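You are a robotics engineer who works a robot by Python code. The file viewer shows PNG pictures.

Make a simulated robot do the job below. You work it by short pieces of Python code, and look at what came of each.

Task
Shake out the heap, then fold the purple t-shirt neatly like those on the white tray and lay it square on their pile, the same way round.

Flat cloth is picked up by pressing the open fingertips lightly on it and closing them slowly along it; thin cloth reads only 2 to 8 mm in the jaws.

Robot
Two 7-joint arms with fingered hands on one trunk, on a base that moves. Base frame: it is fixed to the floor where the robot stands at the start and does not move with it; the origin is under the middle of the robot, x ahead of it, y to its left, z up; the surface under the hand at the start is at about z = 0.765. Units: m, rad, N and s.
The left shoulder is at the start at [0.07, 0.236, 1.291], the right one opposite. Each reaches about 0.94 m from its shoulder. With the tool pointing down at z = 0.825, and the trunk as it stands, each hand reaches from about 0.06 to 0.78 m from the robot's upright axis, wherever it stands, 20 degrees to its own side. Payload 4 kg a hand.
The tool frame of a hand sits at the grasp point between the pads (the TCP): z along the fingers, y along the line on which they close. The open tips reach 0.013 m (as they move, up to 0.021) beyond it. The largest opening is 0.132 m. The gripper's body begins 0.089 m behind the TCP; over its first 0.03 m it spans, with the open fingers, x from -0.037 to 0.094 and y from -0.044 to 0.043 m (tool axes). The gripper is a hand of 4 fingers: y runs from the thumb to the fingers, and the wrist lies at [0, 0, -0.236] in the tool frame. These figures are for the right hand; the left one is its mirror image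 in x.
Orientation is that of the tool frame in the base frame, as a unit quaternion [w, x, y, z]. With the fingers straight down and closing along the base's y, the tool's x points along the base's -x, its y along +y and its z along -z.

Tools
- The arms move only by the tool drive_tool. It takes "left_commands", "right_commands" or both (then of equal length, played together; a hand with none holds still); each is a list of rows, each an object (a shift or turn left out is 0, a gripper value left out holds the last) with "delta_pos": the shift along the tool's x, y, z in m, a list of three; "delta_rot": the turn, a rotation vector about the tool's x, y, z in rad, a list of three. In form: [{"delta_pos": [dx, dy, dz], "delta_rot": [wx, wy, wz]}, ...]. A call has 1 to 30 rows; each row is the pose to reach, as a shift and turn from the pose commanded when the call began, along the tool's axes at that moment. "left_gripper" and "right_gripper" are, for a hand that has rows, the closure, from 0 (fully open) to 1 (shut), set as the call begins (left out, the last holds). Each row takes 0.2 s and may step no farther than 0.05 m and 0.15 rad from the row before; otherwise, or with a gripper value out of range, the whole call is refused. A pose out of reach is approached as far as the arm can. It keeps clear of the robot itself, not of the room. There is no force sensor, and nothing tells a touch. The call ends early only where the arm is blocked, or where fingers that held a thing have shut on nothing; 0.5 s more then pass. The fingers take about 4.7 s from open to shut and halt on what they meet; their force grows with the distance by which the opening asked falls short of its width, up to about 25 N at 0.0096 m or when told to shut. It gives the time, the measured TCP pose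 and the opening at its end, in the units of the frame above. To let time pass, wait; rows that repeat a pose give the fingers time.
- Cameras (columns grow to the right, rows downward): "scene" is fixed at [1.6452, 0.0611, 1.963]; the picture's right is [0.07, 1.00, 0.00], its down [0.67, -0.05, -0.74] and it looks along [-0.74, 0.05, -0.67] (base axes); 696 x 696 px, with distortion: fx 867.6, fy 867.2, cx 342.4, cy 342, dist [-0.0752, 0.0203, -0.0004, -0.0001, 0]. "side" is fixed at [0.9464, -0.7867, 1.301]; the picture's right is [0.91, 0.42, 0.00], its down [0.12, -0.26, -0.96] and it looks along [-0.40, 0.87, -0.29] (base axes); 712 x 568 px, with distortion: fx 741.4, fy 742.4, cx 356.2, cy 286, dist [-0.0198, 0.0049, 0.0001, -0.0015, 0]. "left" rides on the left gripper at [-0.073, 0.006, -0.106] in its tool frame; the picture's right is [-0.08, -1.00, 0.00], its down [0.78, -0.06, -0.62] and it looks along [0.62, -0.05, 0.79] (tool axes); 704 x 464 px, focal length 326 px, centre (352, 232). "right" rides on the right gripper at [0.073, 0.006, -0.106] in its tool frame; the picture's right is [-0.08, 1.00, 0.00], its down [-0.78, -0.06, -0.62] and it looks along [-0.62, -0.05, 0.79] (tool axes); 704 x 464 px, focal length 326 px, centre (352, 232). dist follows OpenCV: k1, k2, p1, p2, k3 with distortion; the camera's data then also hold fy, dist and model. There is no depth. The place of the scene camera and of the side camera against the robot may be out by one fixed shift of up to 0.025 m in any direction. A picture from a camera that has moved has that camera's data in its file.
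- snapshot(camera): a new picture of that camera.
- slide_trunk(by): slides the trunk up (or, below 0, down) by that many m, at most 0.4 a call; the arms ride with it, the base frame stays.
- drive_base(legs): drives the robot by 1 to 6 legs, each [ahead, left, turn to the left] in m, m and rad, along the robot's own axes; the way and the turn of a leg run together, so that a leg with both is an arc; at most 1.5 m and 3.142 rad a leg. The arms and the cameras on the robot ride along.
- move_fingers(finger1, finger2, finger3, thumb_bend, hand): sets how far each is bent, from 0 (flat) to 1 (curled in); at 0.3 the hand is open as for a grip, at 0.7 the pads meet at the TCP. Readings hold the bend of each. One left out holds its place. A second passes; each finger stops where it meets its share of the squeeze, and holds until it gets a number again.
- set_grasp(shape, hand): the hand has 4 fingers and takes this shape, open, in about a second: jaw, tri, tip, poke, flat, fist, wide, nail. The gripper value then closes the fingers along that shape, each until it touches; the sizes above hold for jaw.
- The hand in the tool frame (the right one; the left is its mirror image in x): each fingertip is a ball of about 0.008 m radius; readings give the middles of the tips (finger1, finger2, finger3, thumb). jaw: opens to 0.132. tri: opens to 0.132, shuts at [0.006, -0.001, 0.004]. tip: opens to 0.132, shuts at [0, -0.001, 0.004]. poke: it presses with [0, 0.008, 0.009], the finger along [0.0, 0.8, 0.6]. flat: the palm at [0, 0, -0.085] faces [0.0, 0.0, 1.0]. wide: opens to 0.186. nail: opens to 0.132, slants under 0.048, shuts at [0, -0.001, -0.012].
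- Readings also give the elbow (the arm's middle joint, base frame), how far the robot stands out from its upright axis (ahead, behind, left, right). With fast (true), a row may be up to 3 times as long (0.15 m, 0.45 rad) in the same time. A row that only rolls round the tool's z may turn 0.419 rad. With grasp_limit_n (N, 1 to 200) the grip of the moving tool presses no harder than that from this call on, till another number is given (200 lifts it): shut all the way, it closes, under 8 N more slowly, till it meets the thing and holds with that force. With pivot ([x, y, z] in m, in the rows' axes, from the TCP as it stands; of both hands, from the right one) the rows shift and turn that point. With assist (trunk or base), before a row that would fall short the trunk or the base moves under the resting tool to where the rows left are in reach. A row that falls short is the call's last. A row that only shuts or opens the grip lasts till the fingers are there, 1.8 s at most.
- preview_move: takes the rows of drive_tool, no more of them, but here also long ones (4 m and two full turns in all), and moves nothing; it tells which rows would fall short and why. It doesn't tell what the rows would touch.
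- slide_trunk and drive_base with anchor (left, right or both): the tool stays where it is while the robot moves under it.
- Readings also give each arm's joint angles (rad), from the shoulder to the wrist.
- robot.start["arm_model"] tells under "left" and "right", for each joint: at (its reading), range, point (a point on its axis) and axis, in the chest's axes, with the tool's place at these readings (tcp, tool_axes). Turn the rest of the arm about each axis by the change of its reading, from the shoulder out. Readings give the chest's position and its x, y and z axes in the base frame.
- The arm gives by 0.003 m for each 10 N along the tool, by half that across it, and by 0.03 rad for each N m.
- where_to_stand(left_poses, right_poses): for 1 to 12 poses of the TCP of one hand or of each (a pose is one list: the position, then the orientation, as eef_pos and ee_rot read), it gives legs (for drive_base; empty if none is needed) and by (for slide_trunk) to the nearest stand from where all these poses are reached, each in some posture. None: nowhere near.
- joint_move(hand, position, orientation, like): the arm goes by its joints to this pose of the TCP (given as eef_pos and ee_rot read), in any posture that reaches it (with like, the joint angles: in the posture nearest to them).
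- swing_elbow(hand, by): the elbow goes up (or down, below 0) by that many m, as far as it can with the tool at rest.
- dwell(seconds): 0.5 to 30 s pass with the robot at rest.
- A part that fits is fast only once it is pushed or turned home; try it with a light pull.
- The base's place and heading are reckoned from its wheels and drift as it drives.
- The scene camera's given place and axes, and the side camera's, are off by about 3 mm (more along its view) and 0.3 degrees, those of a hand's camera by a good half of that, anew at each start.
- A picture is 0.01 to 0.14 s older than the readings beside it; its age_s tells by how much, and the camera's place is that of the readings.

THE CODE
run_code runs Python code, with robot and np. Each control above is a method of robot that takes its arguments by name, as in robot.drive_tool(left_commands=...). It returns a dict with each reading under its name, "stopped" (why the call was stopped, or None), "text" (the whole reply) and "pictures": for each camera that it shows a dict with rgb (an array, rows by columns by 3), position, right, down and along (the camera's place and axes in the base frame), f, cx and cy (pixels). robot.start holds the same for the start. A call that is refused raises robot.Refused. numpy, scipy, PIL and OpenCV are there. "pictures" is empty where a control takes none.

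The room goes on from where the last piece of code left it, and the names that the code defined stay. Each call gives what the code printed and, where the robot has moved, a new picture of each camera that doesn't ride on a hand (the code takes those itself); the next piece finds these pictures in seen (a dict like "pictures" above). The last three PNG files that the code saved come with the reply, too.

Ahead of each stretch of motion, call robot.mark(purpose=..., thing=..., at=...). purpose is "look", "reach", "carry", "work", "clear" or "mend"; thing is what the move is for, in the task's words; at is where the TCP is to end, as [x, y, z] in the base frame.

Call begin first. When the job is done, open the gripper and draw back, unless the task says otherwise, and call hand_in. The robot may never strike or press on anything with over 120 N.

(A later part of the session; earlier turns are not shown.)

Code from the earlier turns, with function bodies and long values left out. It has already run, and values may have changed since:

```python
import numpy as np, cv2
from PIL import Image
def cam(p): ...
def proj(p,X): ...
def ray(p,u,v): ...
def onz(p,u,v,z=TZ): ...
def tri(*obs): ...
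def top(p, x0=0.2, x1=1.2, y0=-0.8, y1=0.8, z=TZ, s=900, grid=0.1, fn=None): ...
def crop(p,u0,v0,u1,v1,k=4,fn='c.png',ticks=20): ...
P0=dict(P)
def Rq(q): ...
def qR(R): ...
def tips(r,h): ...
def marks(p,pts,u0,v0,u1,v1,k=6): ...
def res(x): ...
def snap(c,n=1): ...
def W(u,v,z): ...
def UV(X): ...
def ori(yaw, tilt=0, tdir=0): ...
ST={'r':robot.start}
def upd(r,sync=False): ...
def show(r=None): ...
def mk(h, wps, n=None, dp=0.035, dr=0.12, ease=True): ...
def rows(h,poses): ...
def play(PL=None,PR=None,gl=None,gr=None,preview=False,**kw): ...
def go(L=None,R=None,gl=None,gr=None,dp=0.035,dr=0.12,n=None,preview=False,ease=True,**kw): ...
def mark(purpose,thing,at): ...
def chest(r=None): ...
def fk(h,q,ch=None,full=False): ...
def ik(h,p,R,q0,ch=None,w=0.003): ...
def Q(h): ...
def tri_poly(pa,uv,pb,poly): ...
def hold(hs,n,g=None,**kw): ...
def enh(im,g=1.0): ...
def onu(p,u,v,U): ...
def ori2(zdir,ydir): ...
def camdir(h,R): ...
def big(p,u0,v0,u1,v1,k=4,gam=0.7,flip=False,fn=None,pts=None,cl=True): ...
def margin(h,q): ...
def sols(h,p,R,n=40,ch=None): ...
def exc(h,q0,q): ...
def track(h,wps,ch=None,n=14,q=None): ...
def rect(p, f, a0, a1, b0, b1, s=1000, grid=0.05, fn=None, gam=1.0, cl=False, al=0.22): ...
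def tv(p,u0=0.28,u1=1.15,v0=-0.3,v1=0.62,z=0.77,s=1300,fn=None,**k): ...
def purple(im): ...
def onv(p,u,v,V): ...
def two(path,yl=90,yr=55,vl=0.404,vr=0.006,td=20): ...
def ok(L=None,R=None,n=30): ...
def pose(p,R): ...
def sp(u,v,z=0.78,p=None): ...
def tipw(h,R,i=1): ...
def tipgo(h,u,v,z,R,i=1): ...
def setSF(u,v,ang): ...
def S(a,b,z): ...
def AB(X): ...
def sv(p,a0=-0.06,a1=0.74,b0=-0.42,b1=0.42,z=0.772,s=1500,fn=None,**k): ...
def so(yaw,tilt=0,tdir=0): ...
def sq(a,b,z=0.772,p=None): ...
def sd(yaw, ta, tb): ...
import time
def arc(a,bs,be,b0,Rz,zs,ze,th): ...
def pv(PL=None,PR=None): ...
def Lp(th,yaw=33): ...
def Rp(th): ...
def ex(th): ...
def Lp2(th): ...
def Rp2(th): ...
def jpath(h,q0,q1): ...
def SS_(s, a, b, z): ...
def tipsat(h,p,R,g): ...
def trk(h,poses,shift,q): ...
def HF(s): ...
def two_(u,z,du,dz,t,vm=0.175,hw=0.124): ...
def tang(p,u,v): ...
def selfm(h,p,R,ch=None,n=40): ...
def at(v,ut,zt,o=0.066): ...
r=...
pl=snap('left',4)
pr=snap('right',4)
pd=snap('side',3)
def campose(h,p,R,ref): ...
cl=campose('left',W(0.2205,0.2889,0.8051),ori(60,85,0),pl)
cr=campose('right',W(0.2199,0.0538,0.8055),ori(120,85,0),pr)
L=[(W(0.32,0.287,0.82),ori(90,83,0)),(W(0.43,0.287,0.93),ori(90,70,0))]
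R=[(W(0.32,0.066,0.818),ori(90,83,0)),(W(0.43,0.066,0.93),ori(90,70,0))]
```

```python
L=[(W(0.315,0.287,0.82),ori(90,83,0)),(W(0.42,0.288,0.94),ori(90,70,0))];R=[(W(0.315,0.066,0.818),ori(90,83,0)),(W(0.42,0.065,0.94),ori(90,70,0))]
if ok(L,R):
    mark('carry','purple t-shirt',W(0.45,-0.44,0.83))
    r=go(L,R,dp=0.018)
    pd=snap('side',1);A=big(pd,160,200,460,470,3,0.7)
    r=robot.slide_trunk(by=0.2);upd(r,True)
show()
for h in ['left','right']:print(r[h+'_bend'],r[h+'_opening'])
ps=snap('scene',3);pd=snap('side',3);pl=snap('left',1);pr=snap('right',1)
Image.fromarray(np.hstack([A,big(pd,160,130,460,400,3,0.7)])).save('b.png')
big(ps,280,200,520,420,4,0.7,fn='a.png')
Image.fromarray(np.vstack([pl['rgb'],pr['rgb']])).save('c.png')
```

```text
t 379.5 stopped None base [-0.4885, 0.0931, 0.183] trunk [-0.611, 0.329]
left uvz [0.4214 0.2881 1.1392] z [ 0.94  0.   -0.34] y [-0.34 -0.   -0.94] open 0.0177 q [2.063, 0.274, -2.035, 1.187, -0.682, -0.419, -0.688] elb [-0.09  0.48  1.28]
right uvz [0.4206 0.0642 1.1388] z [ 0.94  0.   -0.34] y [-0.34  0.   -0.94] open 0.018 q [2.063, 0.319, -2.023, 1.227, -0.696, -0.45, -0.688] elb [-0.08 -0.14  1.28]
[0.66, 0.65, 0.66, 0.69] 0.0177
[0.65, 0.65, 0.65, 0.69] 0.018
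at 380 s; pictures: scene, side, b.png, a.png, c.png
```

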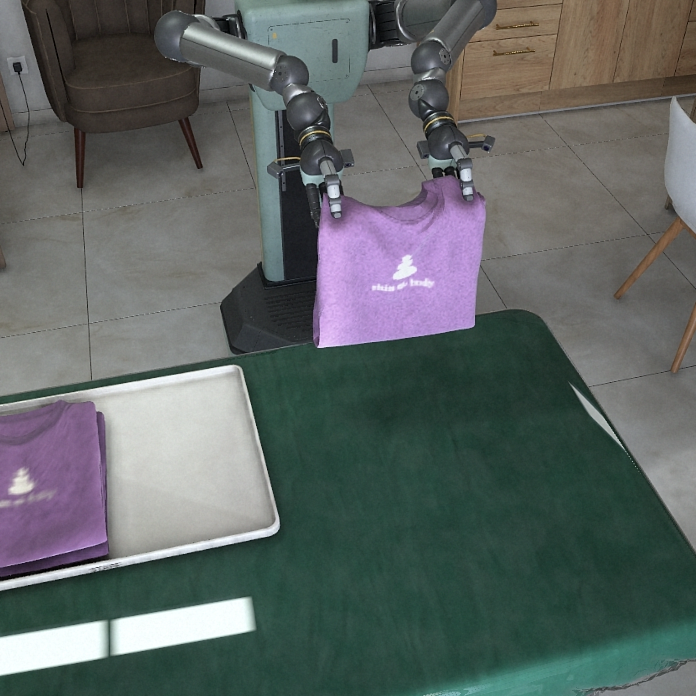

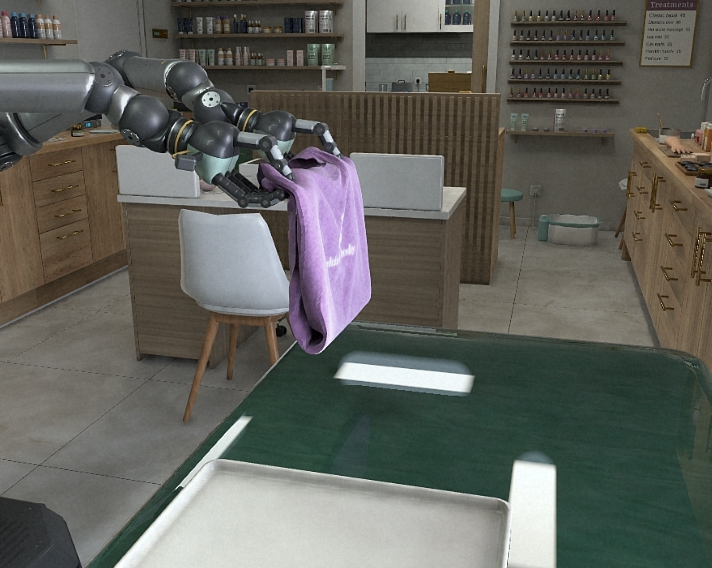

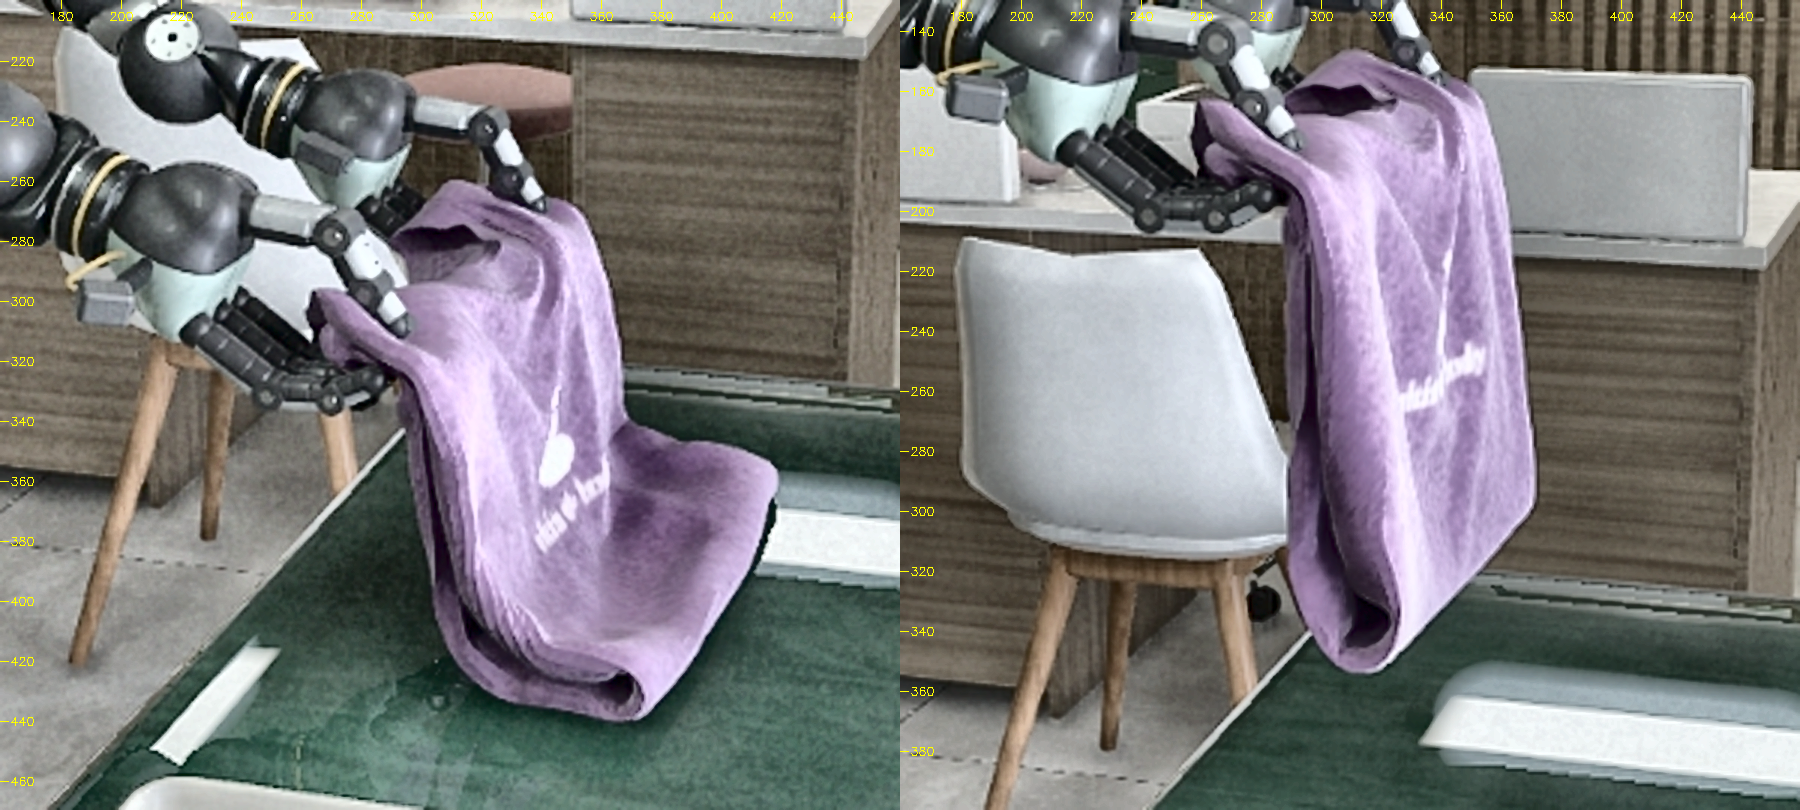

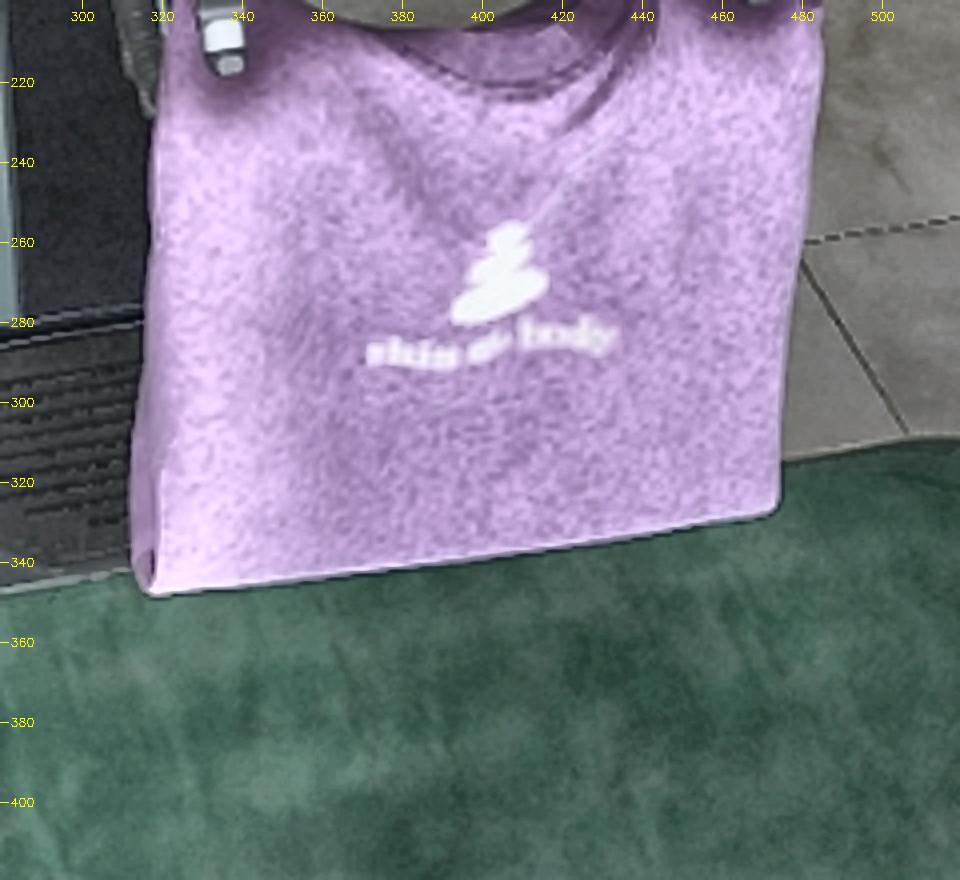

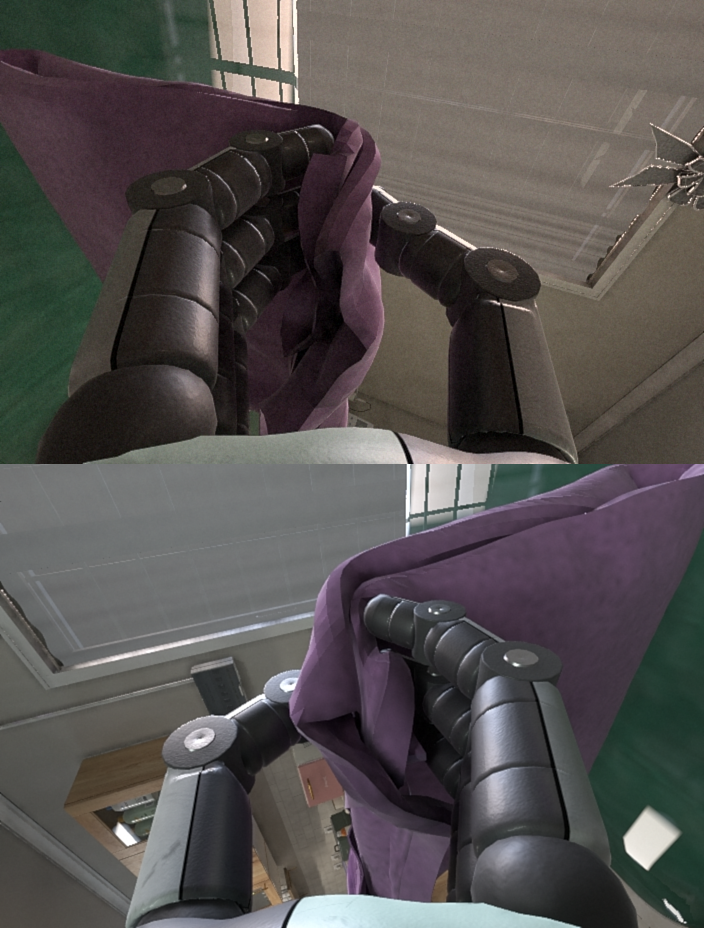

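```python
for nm,o in dict(Rb=((ps,317,348),(pd,315,353)),Lb=((ps,473,327),(pd,369,300))).items():
    X,e=tri(*o);print(nm,UV(X),e)
zb=min(UV(tri((ps,317,348),(pd,315,353))[0])[2],UV(tri((ps,473,327),(pd,369,300))[0])[2])
if zb>0.835:
    r=robot.drive_base(legs=[[0.26,-0.728,0.0]]);upd(r,True)
show()
for h in ['left','right']:print(r[h+'_bend'],r[h+'_opening'])
ps=snap('scene',1);pd=snap('side',1);pl=snap('left',1);pr=snap('right',1)
Image.fromarray(np.vstack([pl['rgb'],pr['rgb']])).save('c.png')
```

```text
Rb [0.4846 0.0066 0.8989] [0.0032, 0.0032]
Lb [0.4879 0.3088 0.8857] [0.0012, 0.0012]
t 384.6 stopped None base [-0.0914, -0.5844, 0.195] trunk [-0.61, 0.33]
left uvz [ 0.6907 -0.442   1.1411] z [ 0.94  0.01 -0.34] y [-0.34 -0.01 -0.94] open 0.0177 q [2.065, 0.274, -2.035, 1.187, -0.684, -0.419, -0.688] elb [ 0.18 -0.25  1.28]
right uvz [ 0.6913 -0.6658  1.1411] z [ 0.94  0.01 -0.34] y [-0.34 -0.   -0.94] open 0.018 q [2.065, 0.318, -2.023, 1.225, -0.7, -0.447, -0.689] elb [ 0.19 -0.87  1.28]
[0.66, 0.65, 0.66, 0.69] 0.0177
[0.65, 0.65, 0.65, 0.69] 0.018
at 385 s; pictures: scene, side, c.png
```

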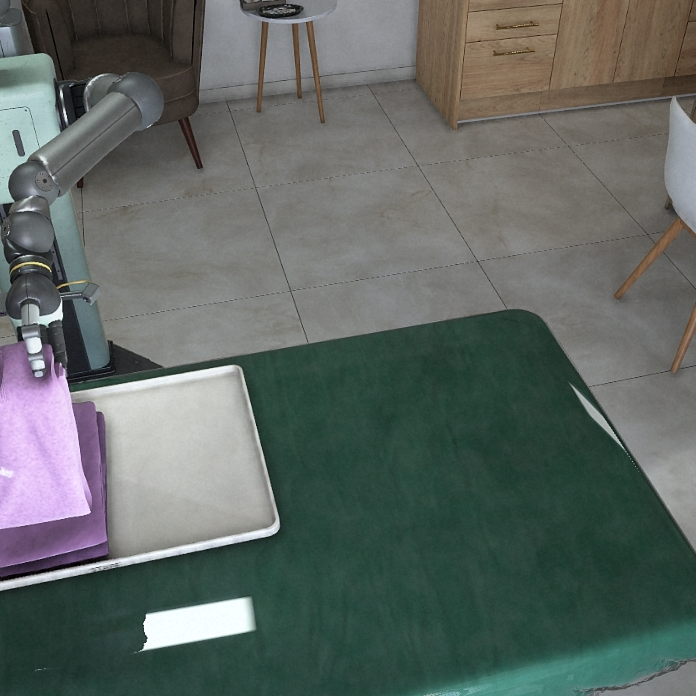

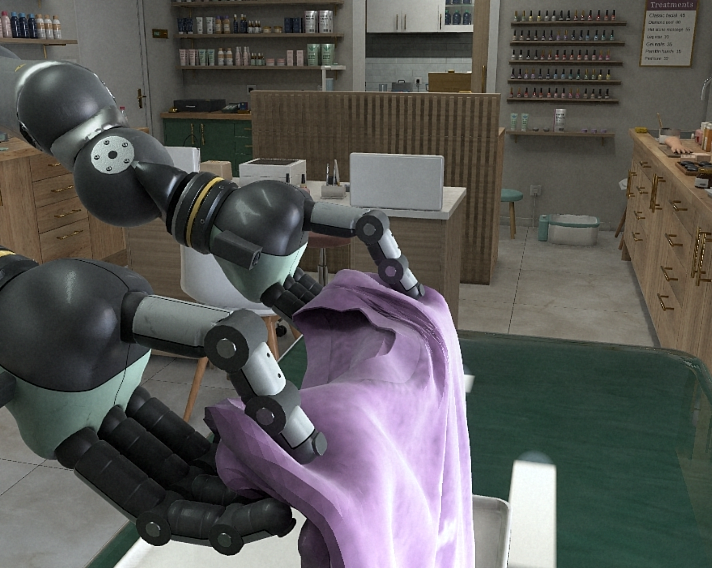

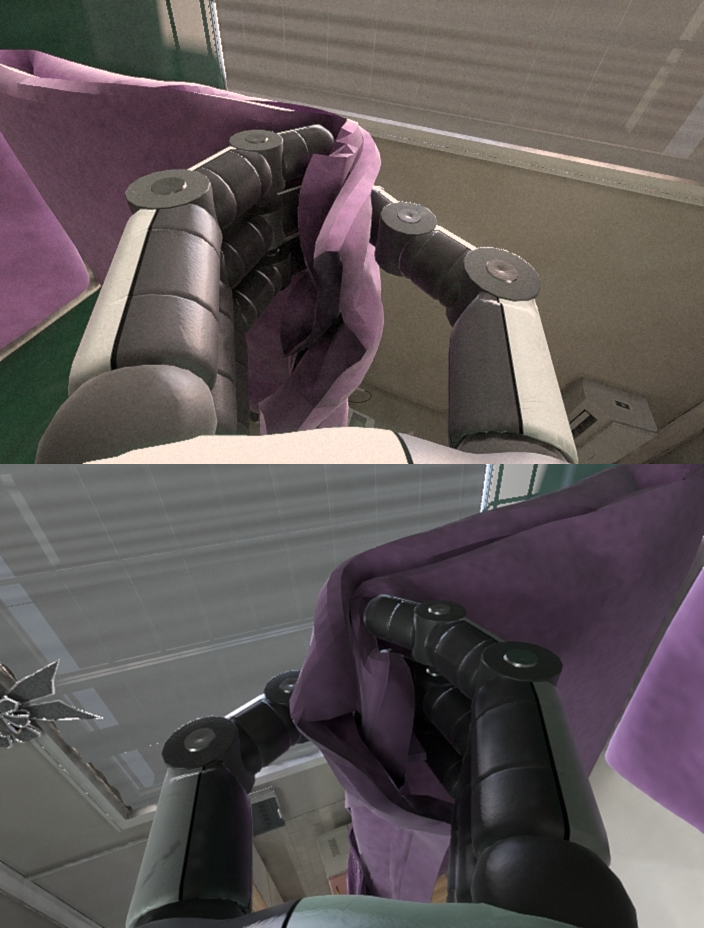

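```python
tr=[]
for i in range(8):
    p_=snap('scene',1);m=purple(p_['rgb']);time.sleep(0.12)
    b_=p_['rgb'][440:560,0:110].astype(int).sum(2)>480;mm=b_&(m[440:560,0:110]>0)
    ys,xs=np.nonzero(mm[:,5:60]);tr.append(ys.max()+440)
print(tr)
r=ST['r'];ps=snap('scene',3);pd=snap('side',3);pl=snap('left',3);pr=snap('right',3)
P_=list(tips(r,'left'))+list(tips(r,'right'))
big(ps,0,290,110,400,8,0.7,fn='a.png',pts=P_)
big(pd,230,200,470,568,3,0.7,fn='b.png',pts=P_)
k=dict(s=2000,gam=0.7,z=0.80)
Image.fromarray(np.hstack([tv(pl,0.55,0.85,-0.8,-0.5,**k),tv(pr,0.55,0.85,-0.6,-0.3,**k),tv(ps,0.55,0.85,-0.6,-0.3,**k)])).save('c.png')
```

```text
[np.int64(559), np.int64(559), np.int64(559), np.int64(559), np.int64(559), np.int64(559), np.int64(559), np.int64(559)]
at 385 s; pictures: a.png, b.png, c.png
```

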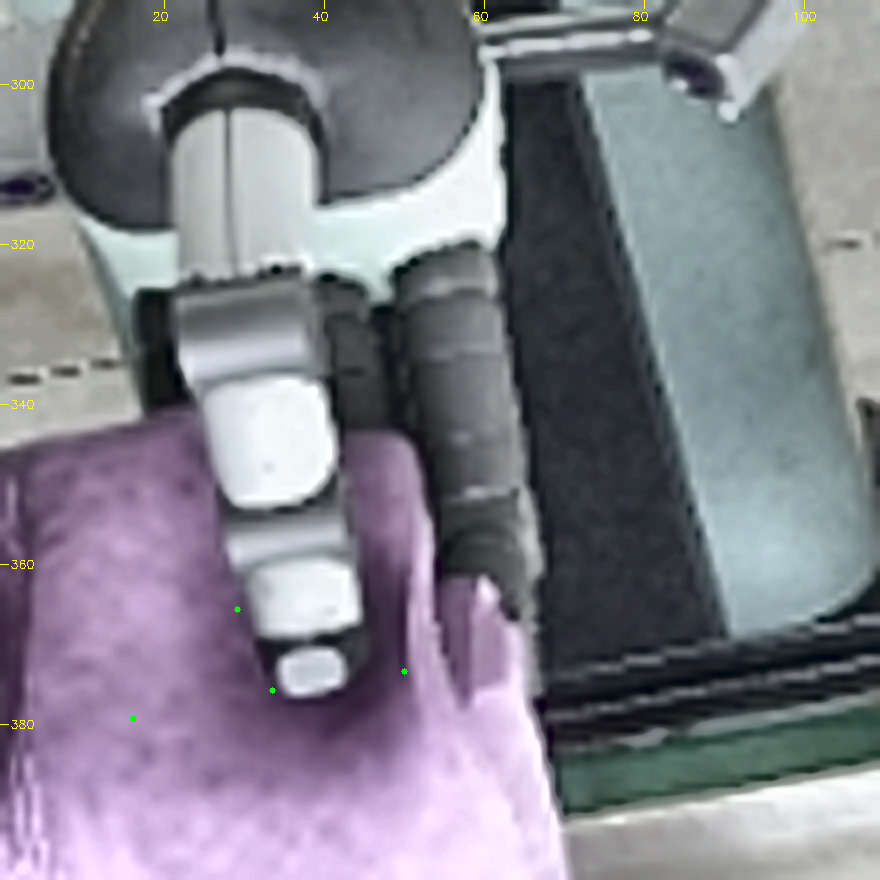

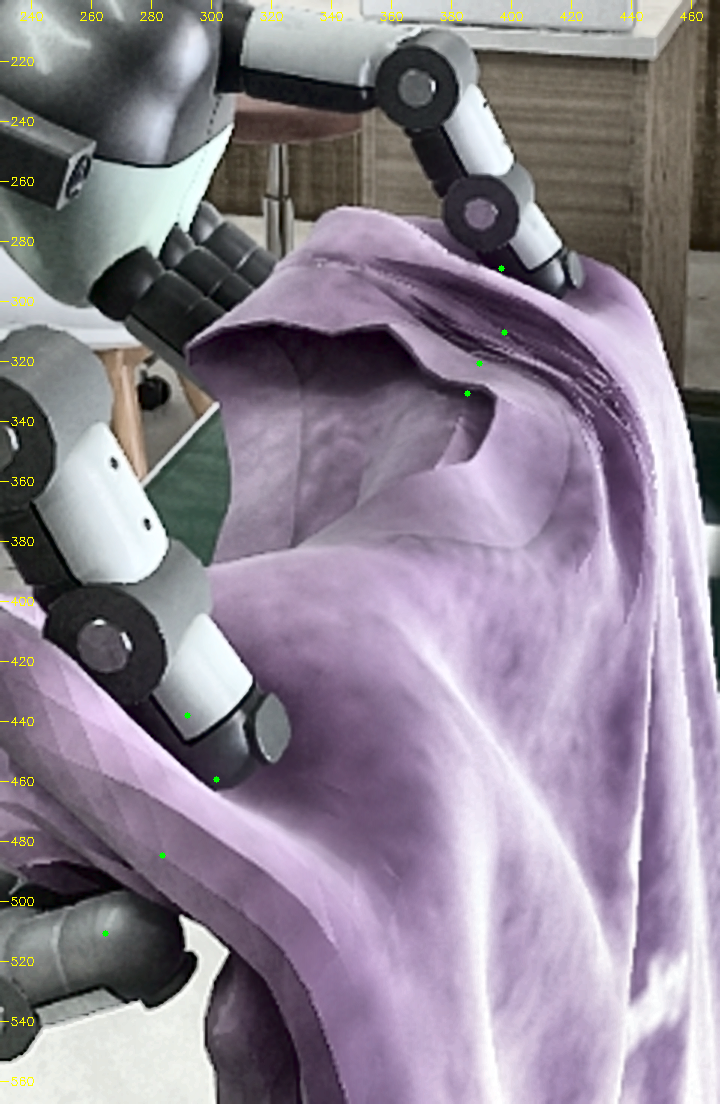

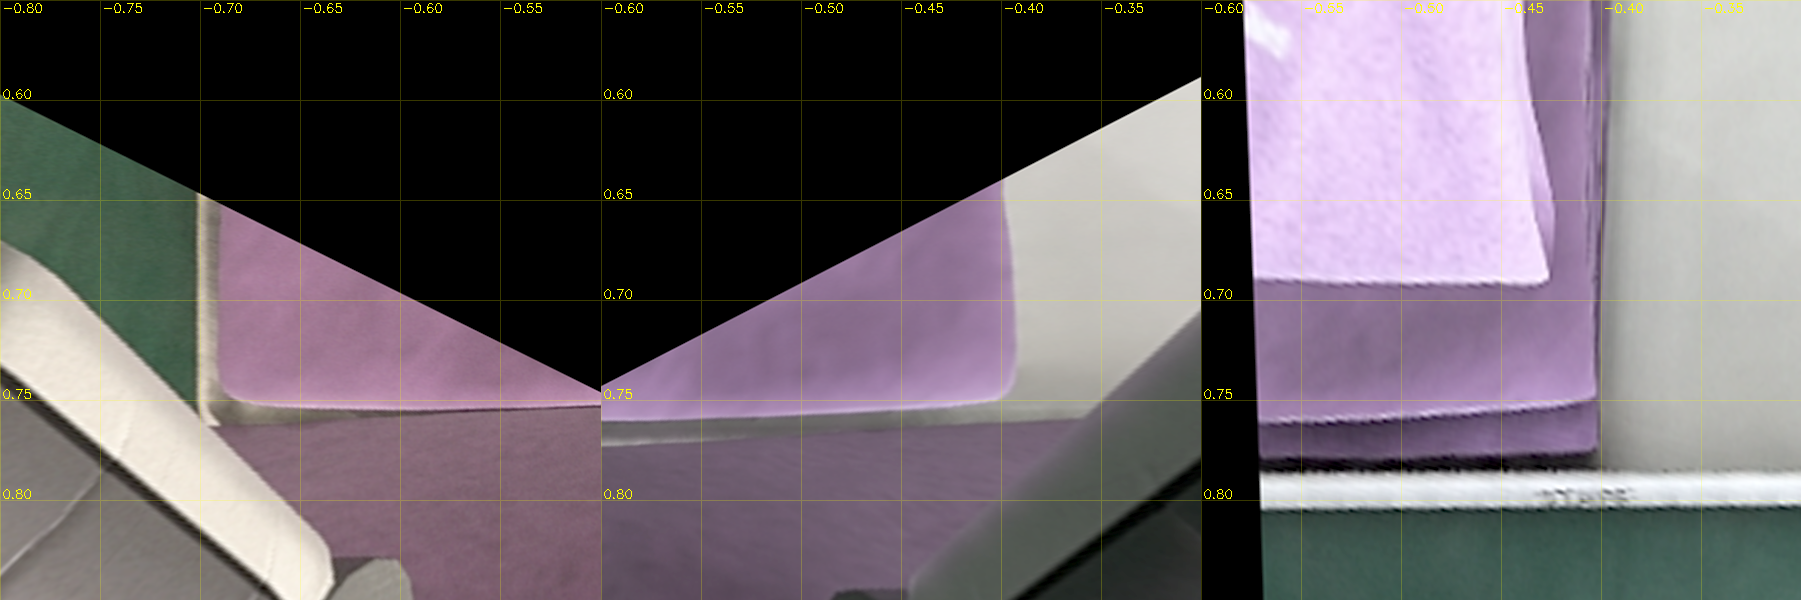

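```python
def PP(u,z,t,vm,du=0.0,dz=0.0,hw=0.113): return (W(u,vm+hw,z),ori(90+1.0,t,1.0)),(W(u+du,vm-hw,z+dz),ori(90+1.0,t,1.0))
wp=[PP(0.688,1.078,68,-0.543,0.004,-0.013)]
wq=[PP(0.655,1.035,67,-0.544,0.006,-0.013),PP(0.592,0.975,66,-0.545,0.008,-0.011),PP(0.54,0.915,64,-0.546,0.011,-0.008),PP(0.50,0.865,61,-0.547,0.014,-0.004),PP(0.476,0.83,58,-0.548,0.016,0)]
print(ok([x[0] for x in wp+wq],[x[1] for x in wp+wq]))
r=go([wp[0][0]],[wp[0][1]],dp=0.012)
show()
ps=snap('scene',3);pl=snap('left',3);pr=snap('right',3)
big(ps,0,440,140,600,6,0.7,fn='a.png')
Image.fromarray(np.vstack([pl['rgb'],pr['rgb']])).save('b.png')
k=dict(s=2000,gam=0.7,z=0.812)
Image.fromarray(np.hstack([tv(pl,0.55,0.85,-0.8,-0.5,**k),tv(pr,0.55,0.85,-0.6,-0.3,**k),tv(ps,0.55,0.85,-0.6,-0.3,**k)])).save('c.png')
```

```text
True
t 387.3 stopped None base [-0.0914, -0.5844, 0.195] trunk [-0.61, 0.33]
left uvz [ 0.6885 -0.431   1.0776] z [ 0.93  0.02 -0.37] y [-0.37 -0.01 -0.93] open 0.0177 q [1.99, 0.311, -2.059, 1.243, -0.635, -0.478, -0.684] elb [ 0.19 -0.24  1.26]
right uvz [ 0.6925 -0.6564  1.0643] z [ 0.93  0.01 -0.37] y [-0.37 -0.01 -0.93] open 0.018 q [1.962, 0.309, -2.047, 1.244, -0.635, -0.51, -0.691] elb [ 0.2  -0.87  1.25]
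at 388 s; pictures: scene, side, a.png, b.png, c.png
```

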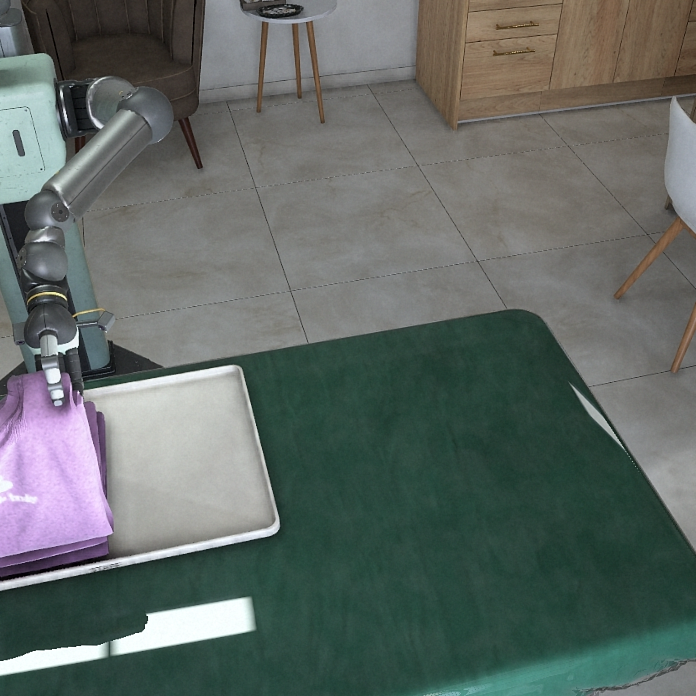

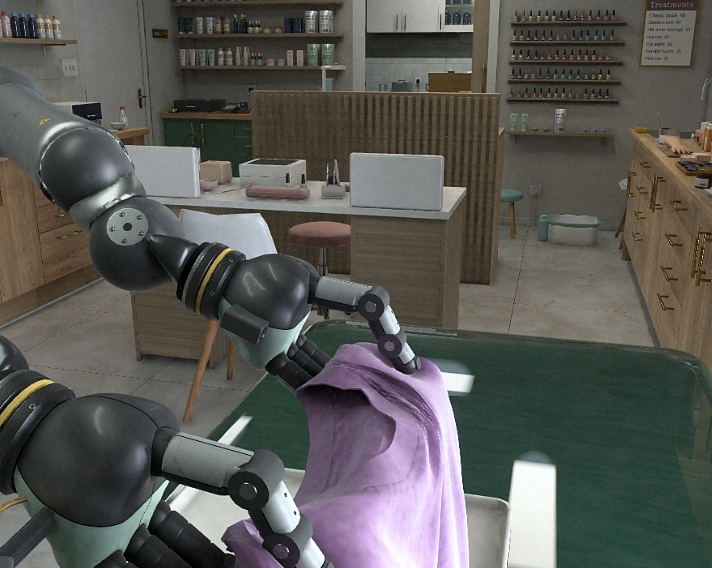

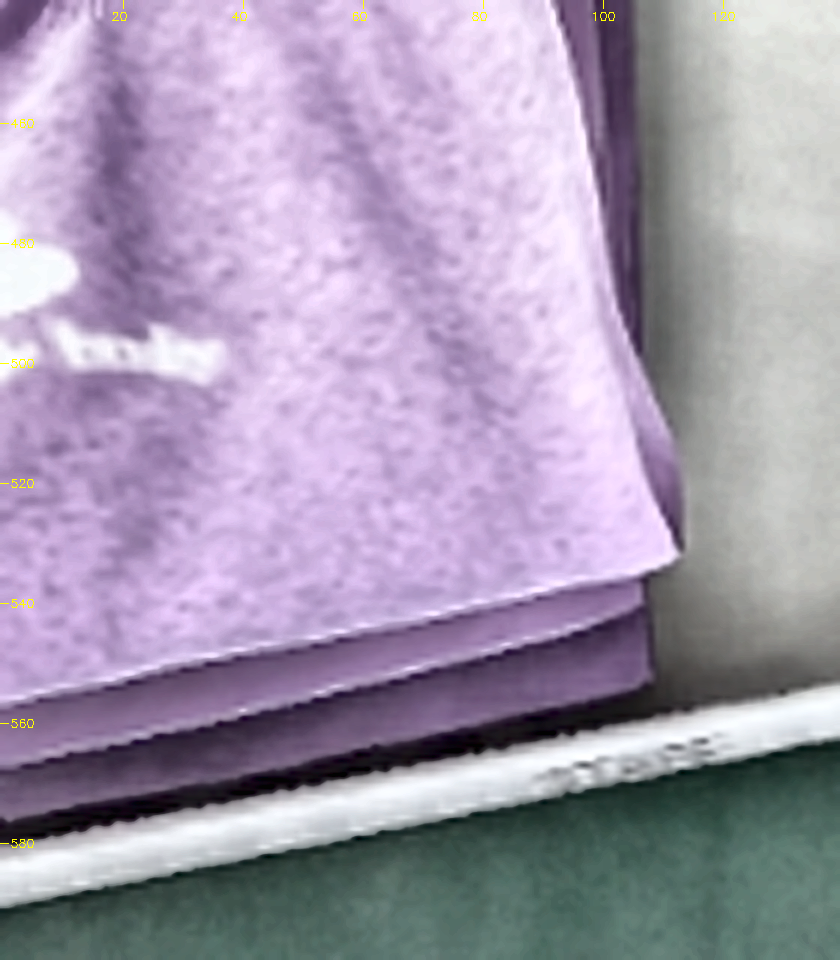

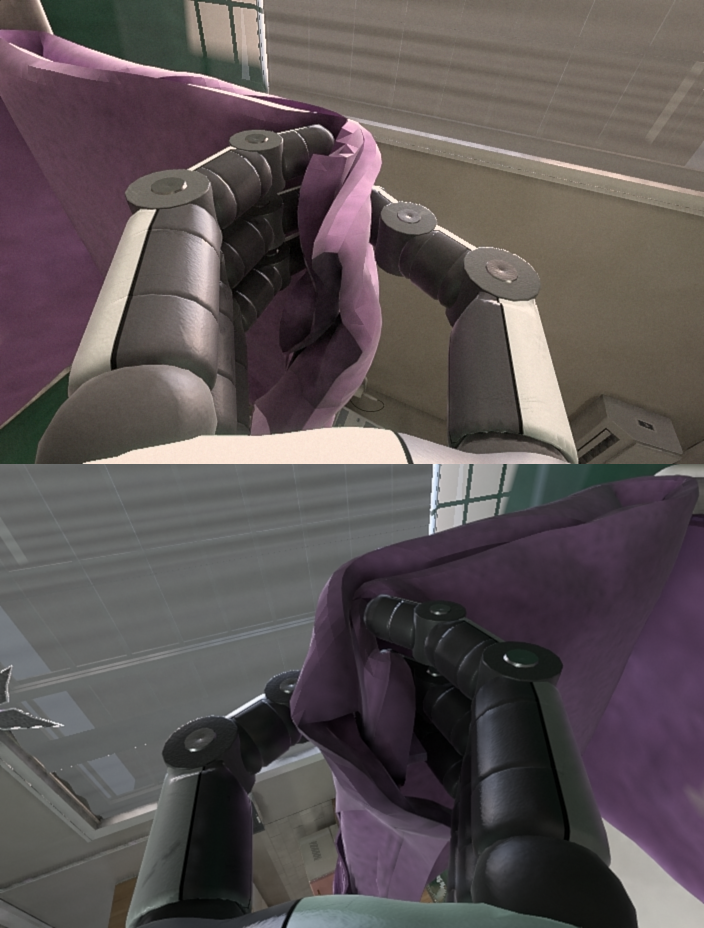

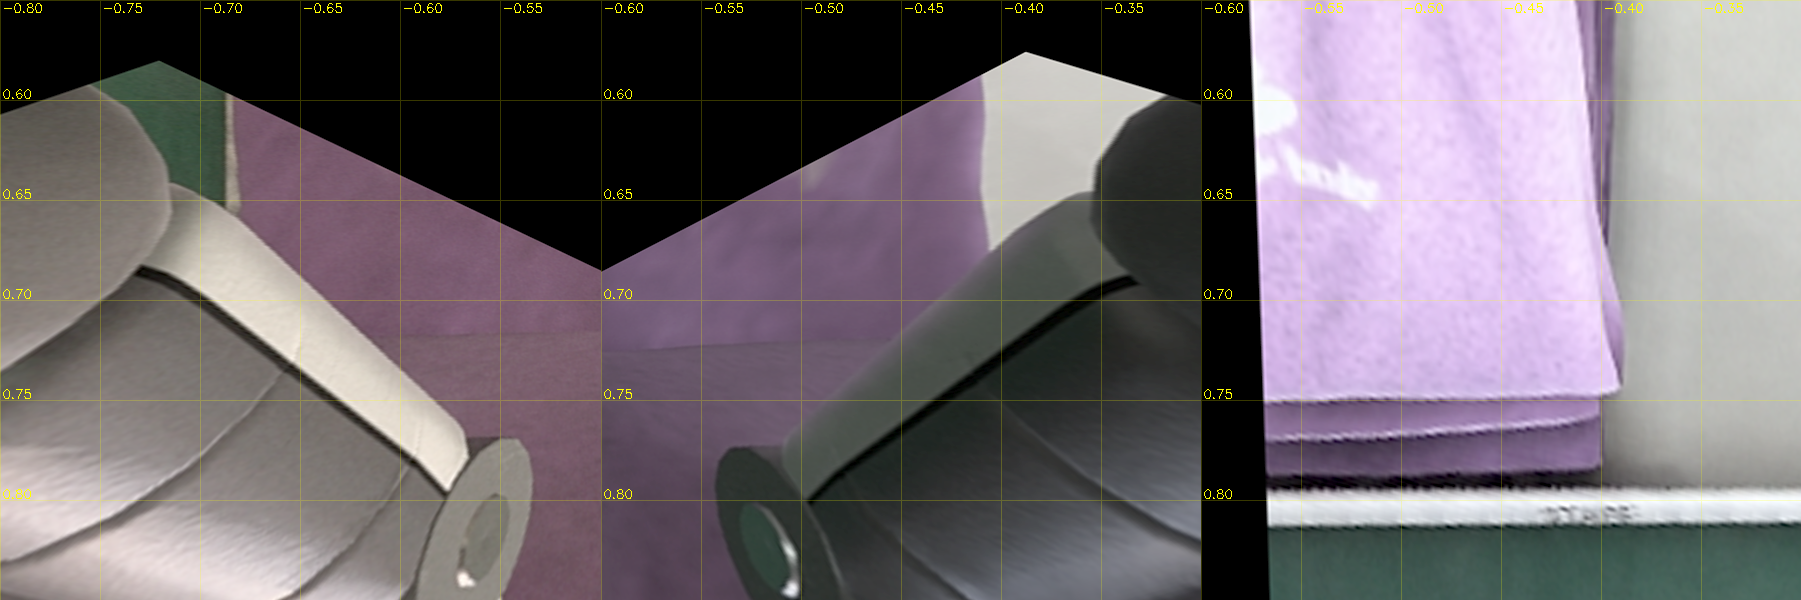

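```python
show()
ps=snap('scene','s.png') if False else None
```

```text
t 387.3 stopped None base [-0.0914, -0.5844, 0.195] trunk [-0.61, 0.33]
left uvz [ 0.6885 -0.431   1.0776] z [ 0.93  0.02 -0.37] y [-0.37 -0.01 -0.93] open 0.0177 q [1.99, 0.311, -2.059, 1.243, -0.635, -0.478, -0.684] elb [ 0.19 -0.24  1.26]
right uvz [ 0.6925 -0.6564  1.0643] z [ 0.93  0.01 -0.37] y [-0.37 -0.01 -0.93] open 0.018 q [1.962, 0.309, -2.047, 1.244, -0.635, -0.51, -0.691] elb [ 0.2  -0.87  1.25]
at 388 s; pictures: none, as the robot has not moved
```

```python
ps=snap('scene',3)
big(ps,0,230,300,560,k=3,fn='a.png')
big(P0['scene'],0,230,300,560,k=3,fn='b.png')
print([ (UV(x[0][0]).round(3),UV(x[1][0]).round(3)) for x in wq])
```

```text
[(array([ 0.655, -0.431,  1.035]), array([ 0.661, -0.657,  1.022])), (array([ 0.592, -0.432,  0.975]), array([ 0.6  , -0.658,  0.964])), (array([ 0.54 , -0.433,  0.915]), array([ 0.551, -0.659,  0.907])), (array([ 0.5  , -0.434,  0.865]), array([ 0.514, -0.66 ,  0.861])), (array([ 0.476, -0.435,  0.83 ]), array([ 0.492, -0.661,  0.83 ]))]
at 388 s; pictures: a.png, b.png
```

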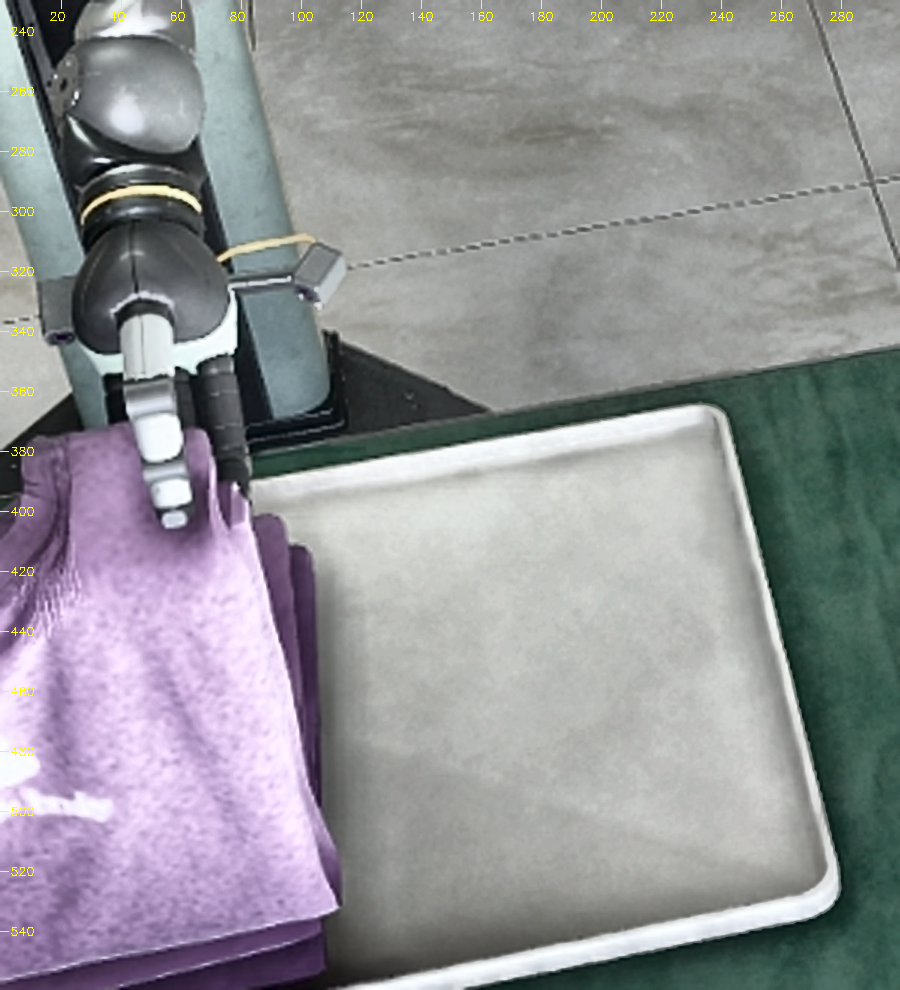

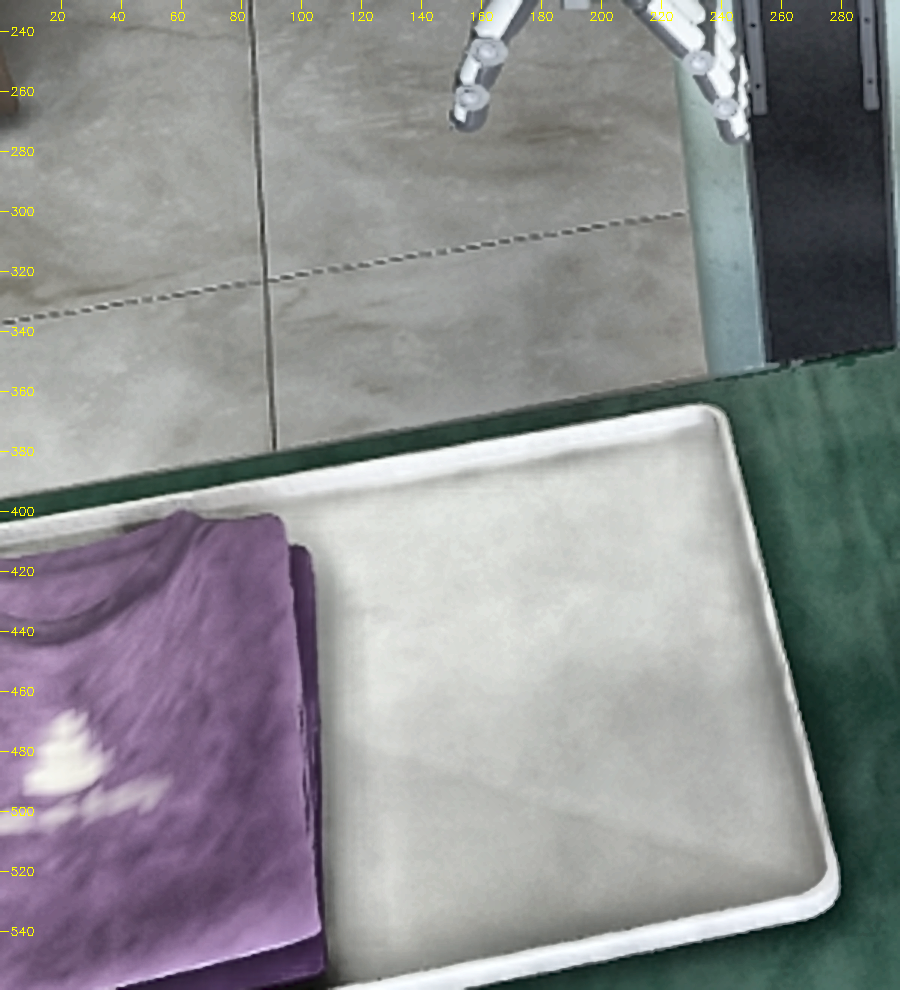

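```python
w1=[PP(0.686,1.058,68,-0.543,0.004,-0.013),wq[0],wq[1]]
L=[x[0] for x in w1];R=[x[1] for x in w1]
if ok(L,R):
    mark('carry','purple t-shirt',wq[-1][0][0])
    r=go(L,R,dp=0.018); show()
ps=snap('scene',3)
big(ps,0,280,240,580,k=3,fn='a.png')
pl=snap('left',2);pr=snap('right',2)
Image.fromarray(enh(pl['rgb'])).save('b.png');Image.fromarray(enh(pr['rgb'])).save('c.png')
```

```text
t 390.4 stopped None base [-0.0914, -0.5844, 0.195] trunk [-0.61, 0.33]
left uvz [ 0.5921 -0.4326  0.9747] z [ 0.91  0.01 -0.41] y [-0.41 -0.01 -0.91] open 0.0177 q [1.939, 0.443, -2.1, 1.665, -0.679, -0.768, -0.522] elb [ 0.18 -0.19  1.23]
right uvz [ 0.6005 -0.6579  0.9633] z [ 0.91  0.02 -0.41] y [-0.41 -0.   -0.91] open 0.0177 q [1.904, 0.435, -2.091, 1.641, -0.665, -0.784, -0.534] elb [ 0.2  -0.91  1.22]
at 391 s; pictures: scene, side, a.png, b.png, c.png
```

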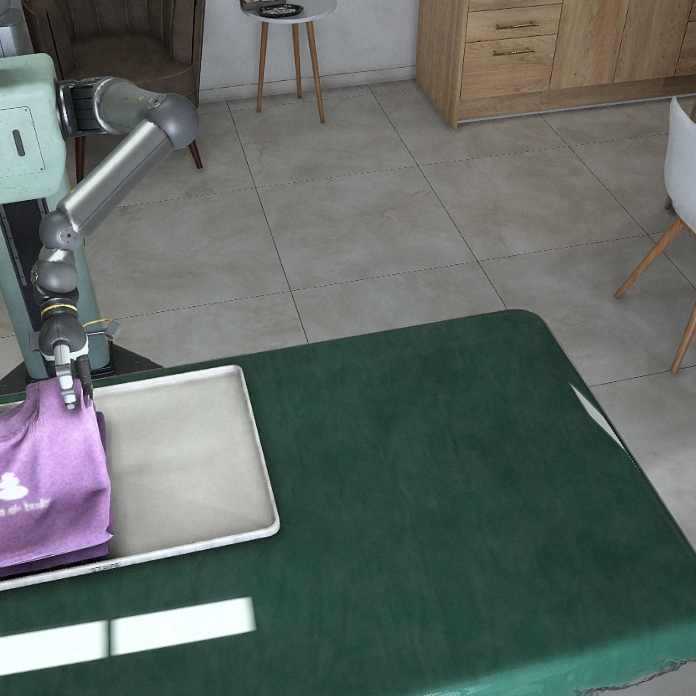

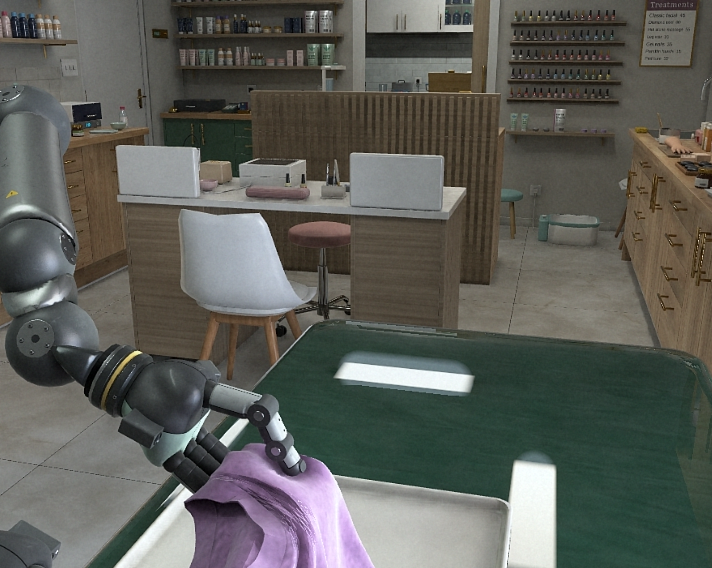

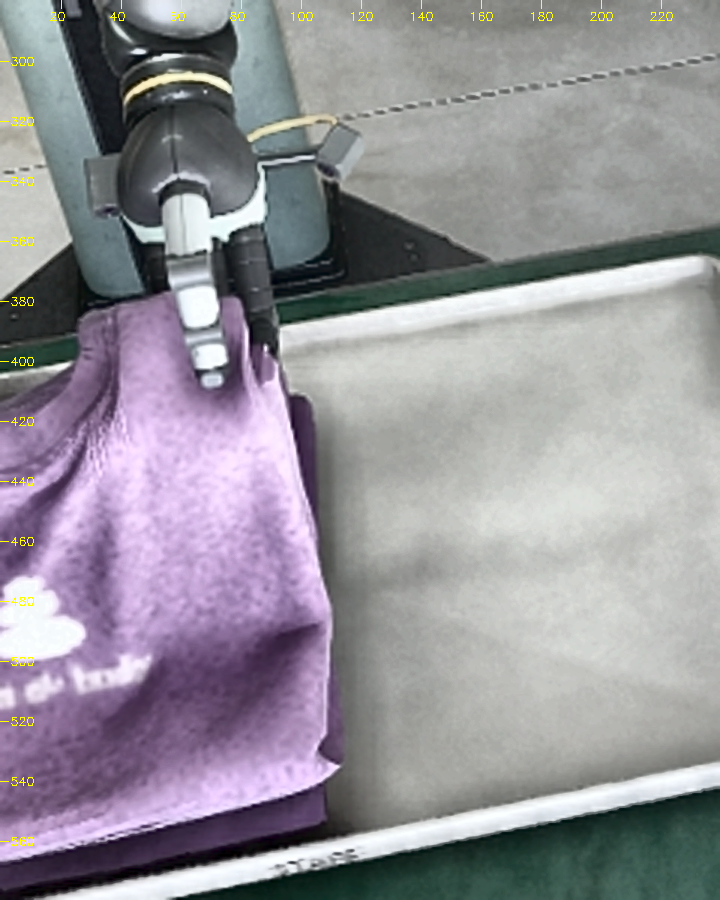

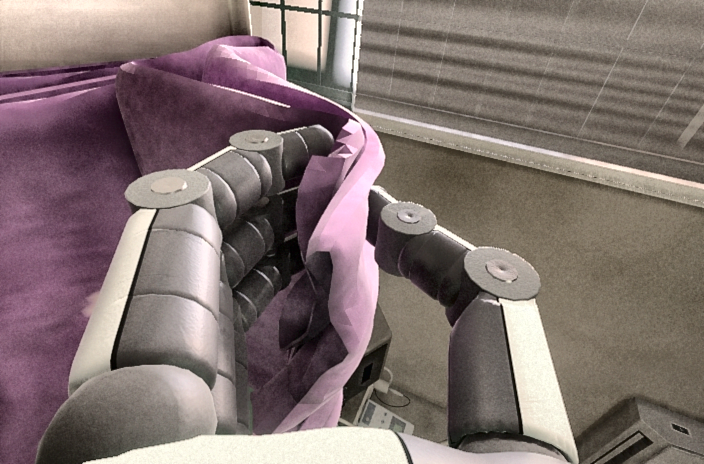

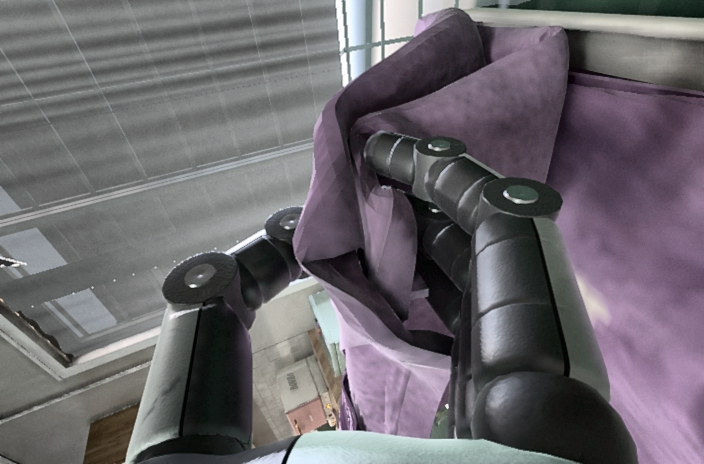

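```python
for z in (0.805,0.815,0.825,0.835):
    print(z,[UV(onz(ps,*q,z)).round(3)[:2] for q in ((113,535),(0,566),(106,527),(112,532))])
print('right cam')
for z in (0.80,0.81,0.82,0.83):
    print(z,[UV(onz(pr,*q,z)).round(3)[:2] for q in ((566,28),(568,72),(700,97),(487,28),(460,10),(553,150))])
print('left cam')
for z in (0.80,0.81,0.82,0.83):
    print(z,[UV(onz(pl,*q,z)).round(3)[:2] for q in ((118,66),(0,100),(0,75),(118,80),(135,160),(265,38))])
big(pr,380,0,704,200,k=3,fn='a.png');big(pl,0,0,324,200,k=3,fn='b.png')
tv(pr,0.45,0.85,-0.8,-0.5,z=0.805,s=2000,fn='c.png')
```

```text
0.805 [array([ 0.744, -0.392]), array([ 0.762, -0.57 ]), array([ 0.726, -0.402]), array([ 0.738, -0.393])]
0.815 [array([ 0.752, -0.39 ]), array([ 0.77 , -0.567]), array([ 0.733, -0.4  ]), array([ 0.745, -0.391])]
0.825 [array([ 0.759, -0.389]), array([ 0.777, -0.564]), array([ 0.741, -0.399]), array([ 0.753, -0.39 ])]
0.835 [array([ 0.767, -0.387]), array([ 0.785, -0.561]), array([ 0.749, -0.397]), array([ 0.761, -0.388])]
right cam
0.8 [array([ 0.654, -0.697]), array([ 0.645, -0.675]), array([ 0.579, -0.677]), array([ 0.718, -0.692]), array([ 0.75 , -0.701]), array([ 0.638, -0.628])]
0.81 [array([ 0.647, -0.699]), array([ 0.638, -0.678]), array([ 0.575, -0.68 ]), array([ 0.707, -0.694]), array([ 0.738, -0.703]), array([ 0.631, -0.633])]
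0.82 [array([ 0.639, -0.701]), array([ 0.631, -0.681]), array([ 0.571, -0.682]), array([ 0.696, -0.696]), array([ 0.726, -0.704]), array([ 0.624, -0.638])]
0.83 [array([ 0.632, -0.702]), array([ 0.624, -0.684]), array([ 0.567, -0.685]), array([ 0.686, -0.698]), array([ 0.713, -0.706]), array([ 0.618, -0.643])]
left cam
0.8 [array([ 0.634, -0.411]), array([ 0.572, -0.418]), array([ 0.577, -0.407]), array([ 0.631, -0.418]), array([ 0.625, -0.469]), array([ 0.781, -0.407])]
0.81 [array([ 0.627, -0.409]), array([ 0.568, -0.415]), array([ 0.573, -0.405]), array([ 0.625, -0.416]), array([ 0.619, -0.464]), array([ 0.768, -0.404])]
0.82 [array([ 0.621, -0.406]), array([ 0.565, -0.412]), array([ 0.569, -0.403]), array([ 0.618, -0.413]), array([ 0.612, -0.458]), array([ 0.754, -0.402])]
0.83 [array([ 0.614, -0.404]), array([ 0.561, -0.409]), array([ 0.565, -0.401]), array([ 0.612, -0.41 ]), array([ 0.606, -0.453]), array([ 0.74, -0.4 ])]
at 391 s; pictures: a.png, b.png, c.png
```

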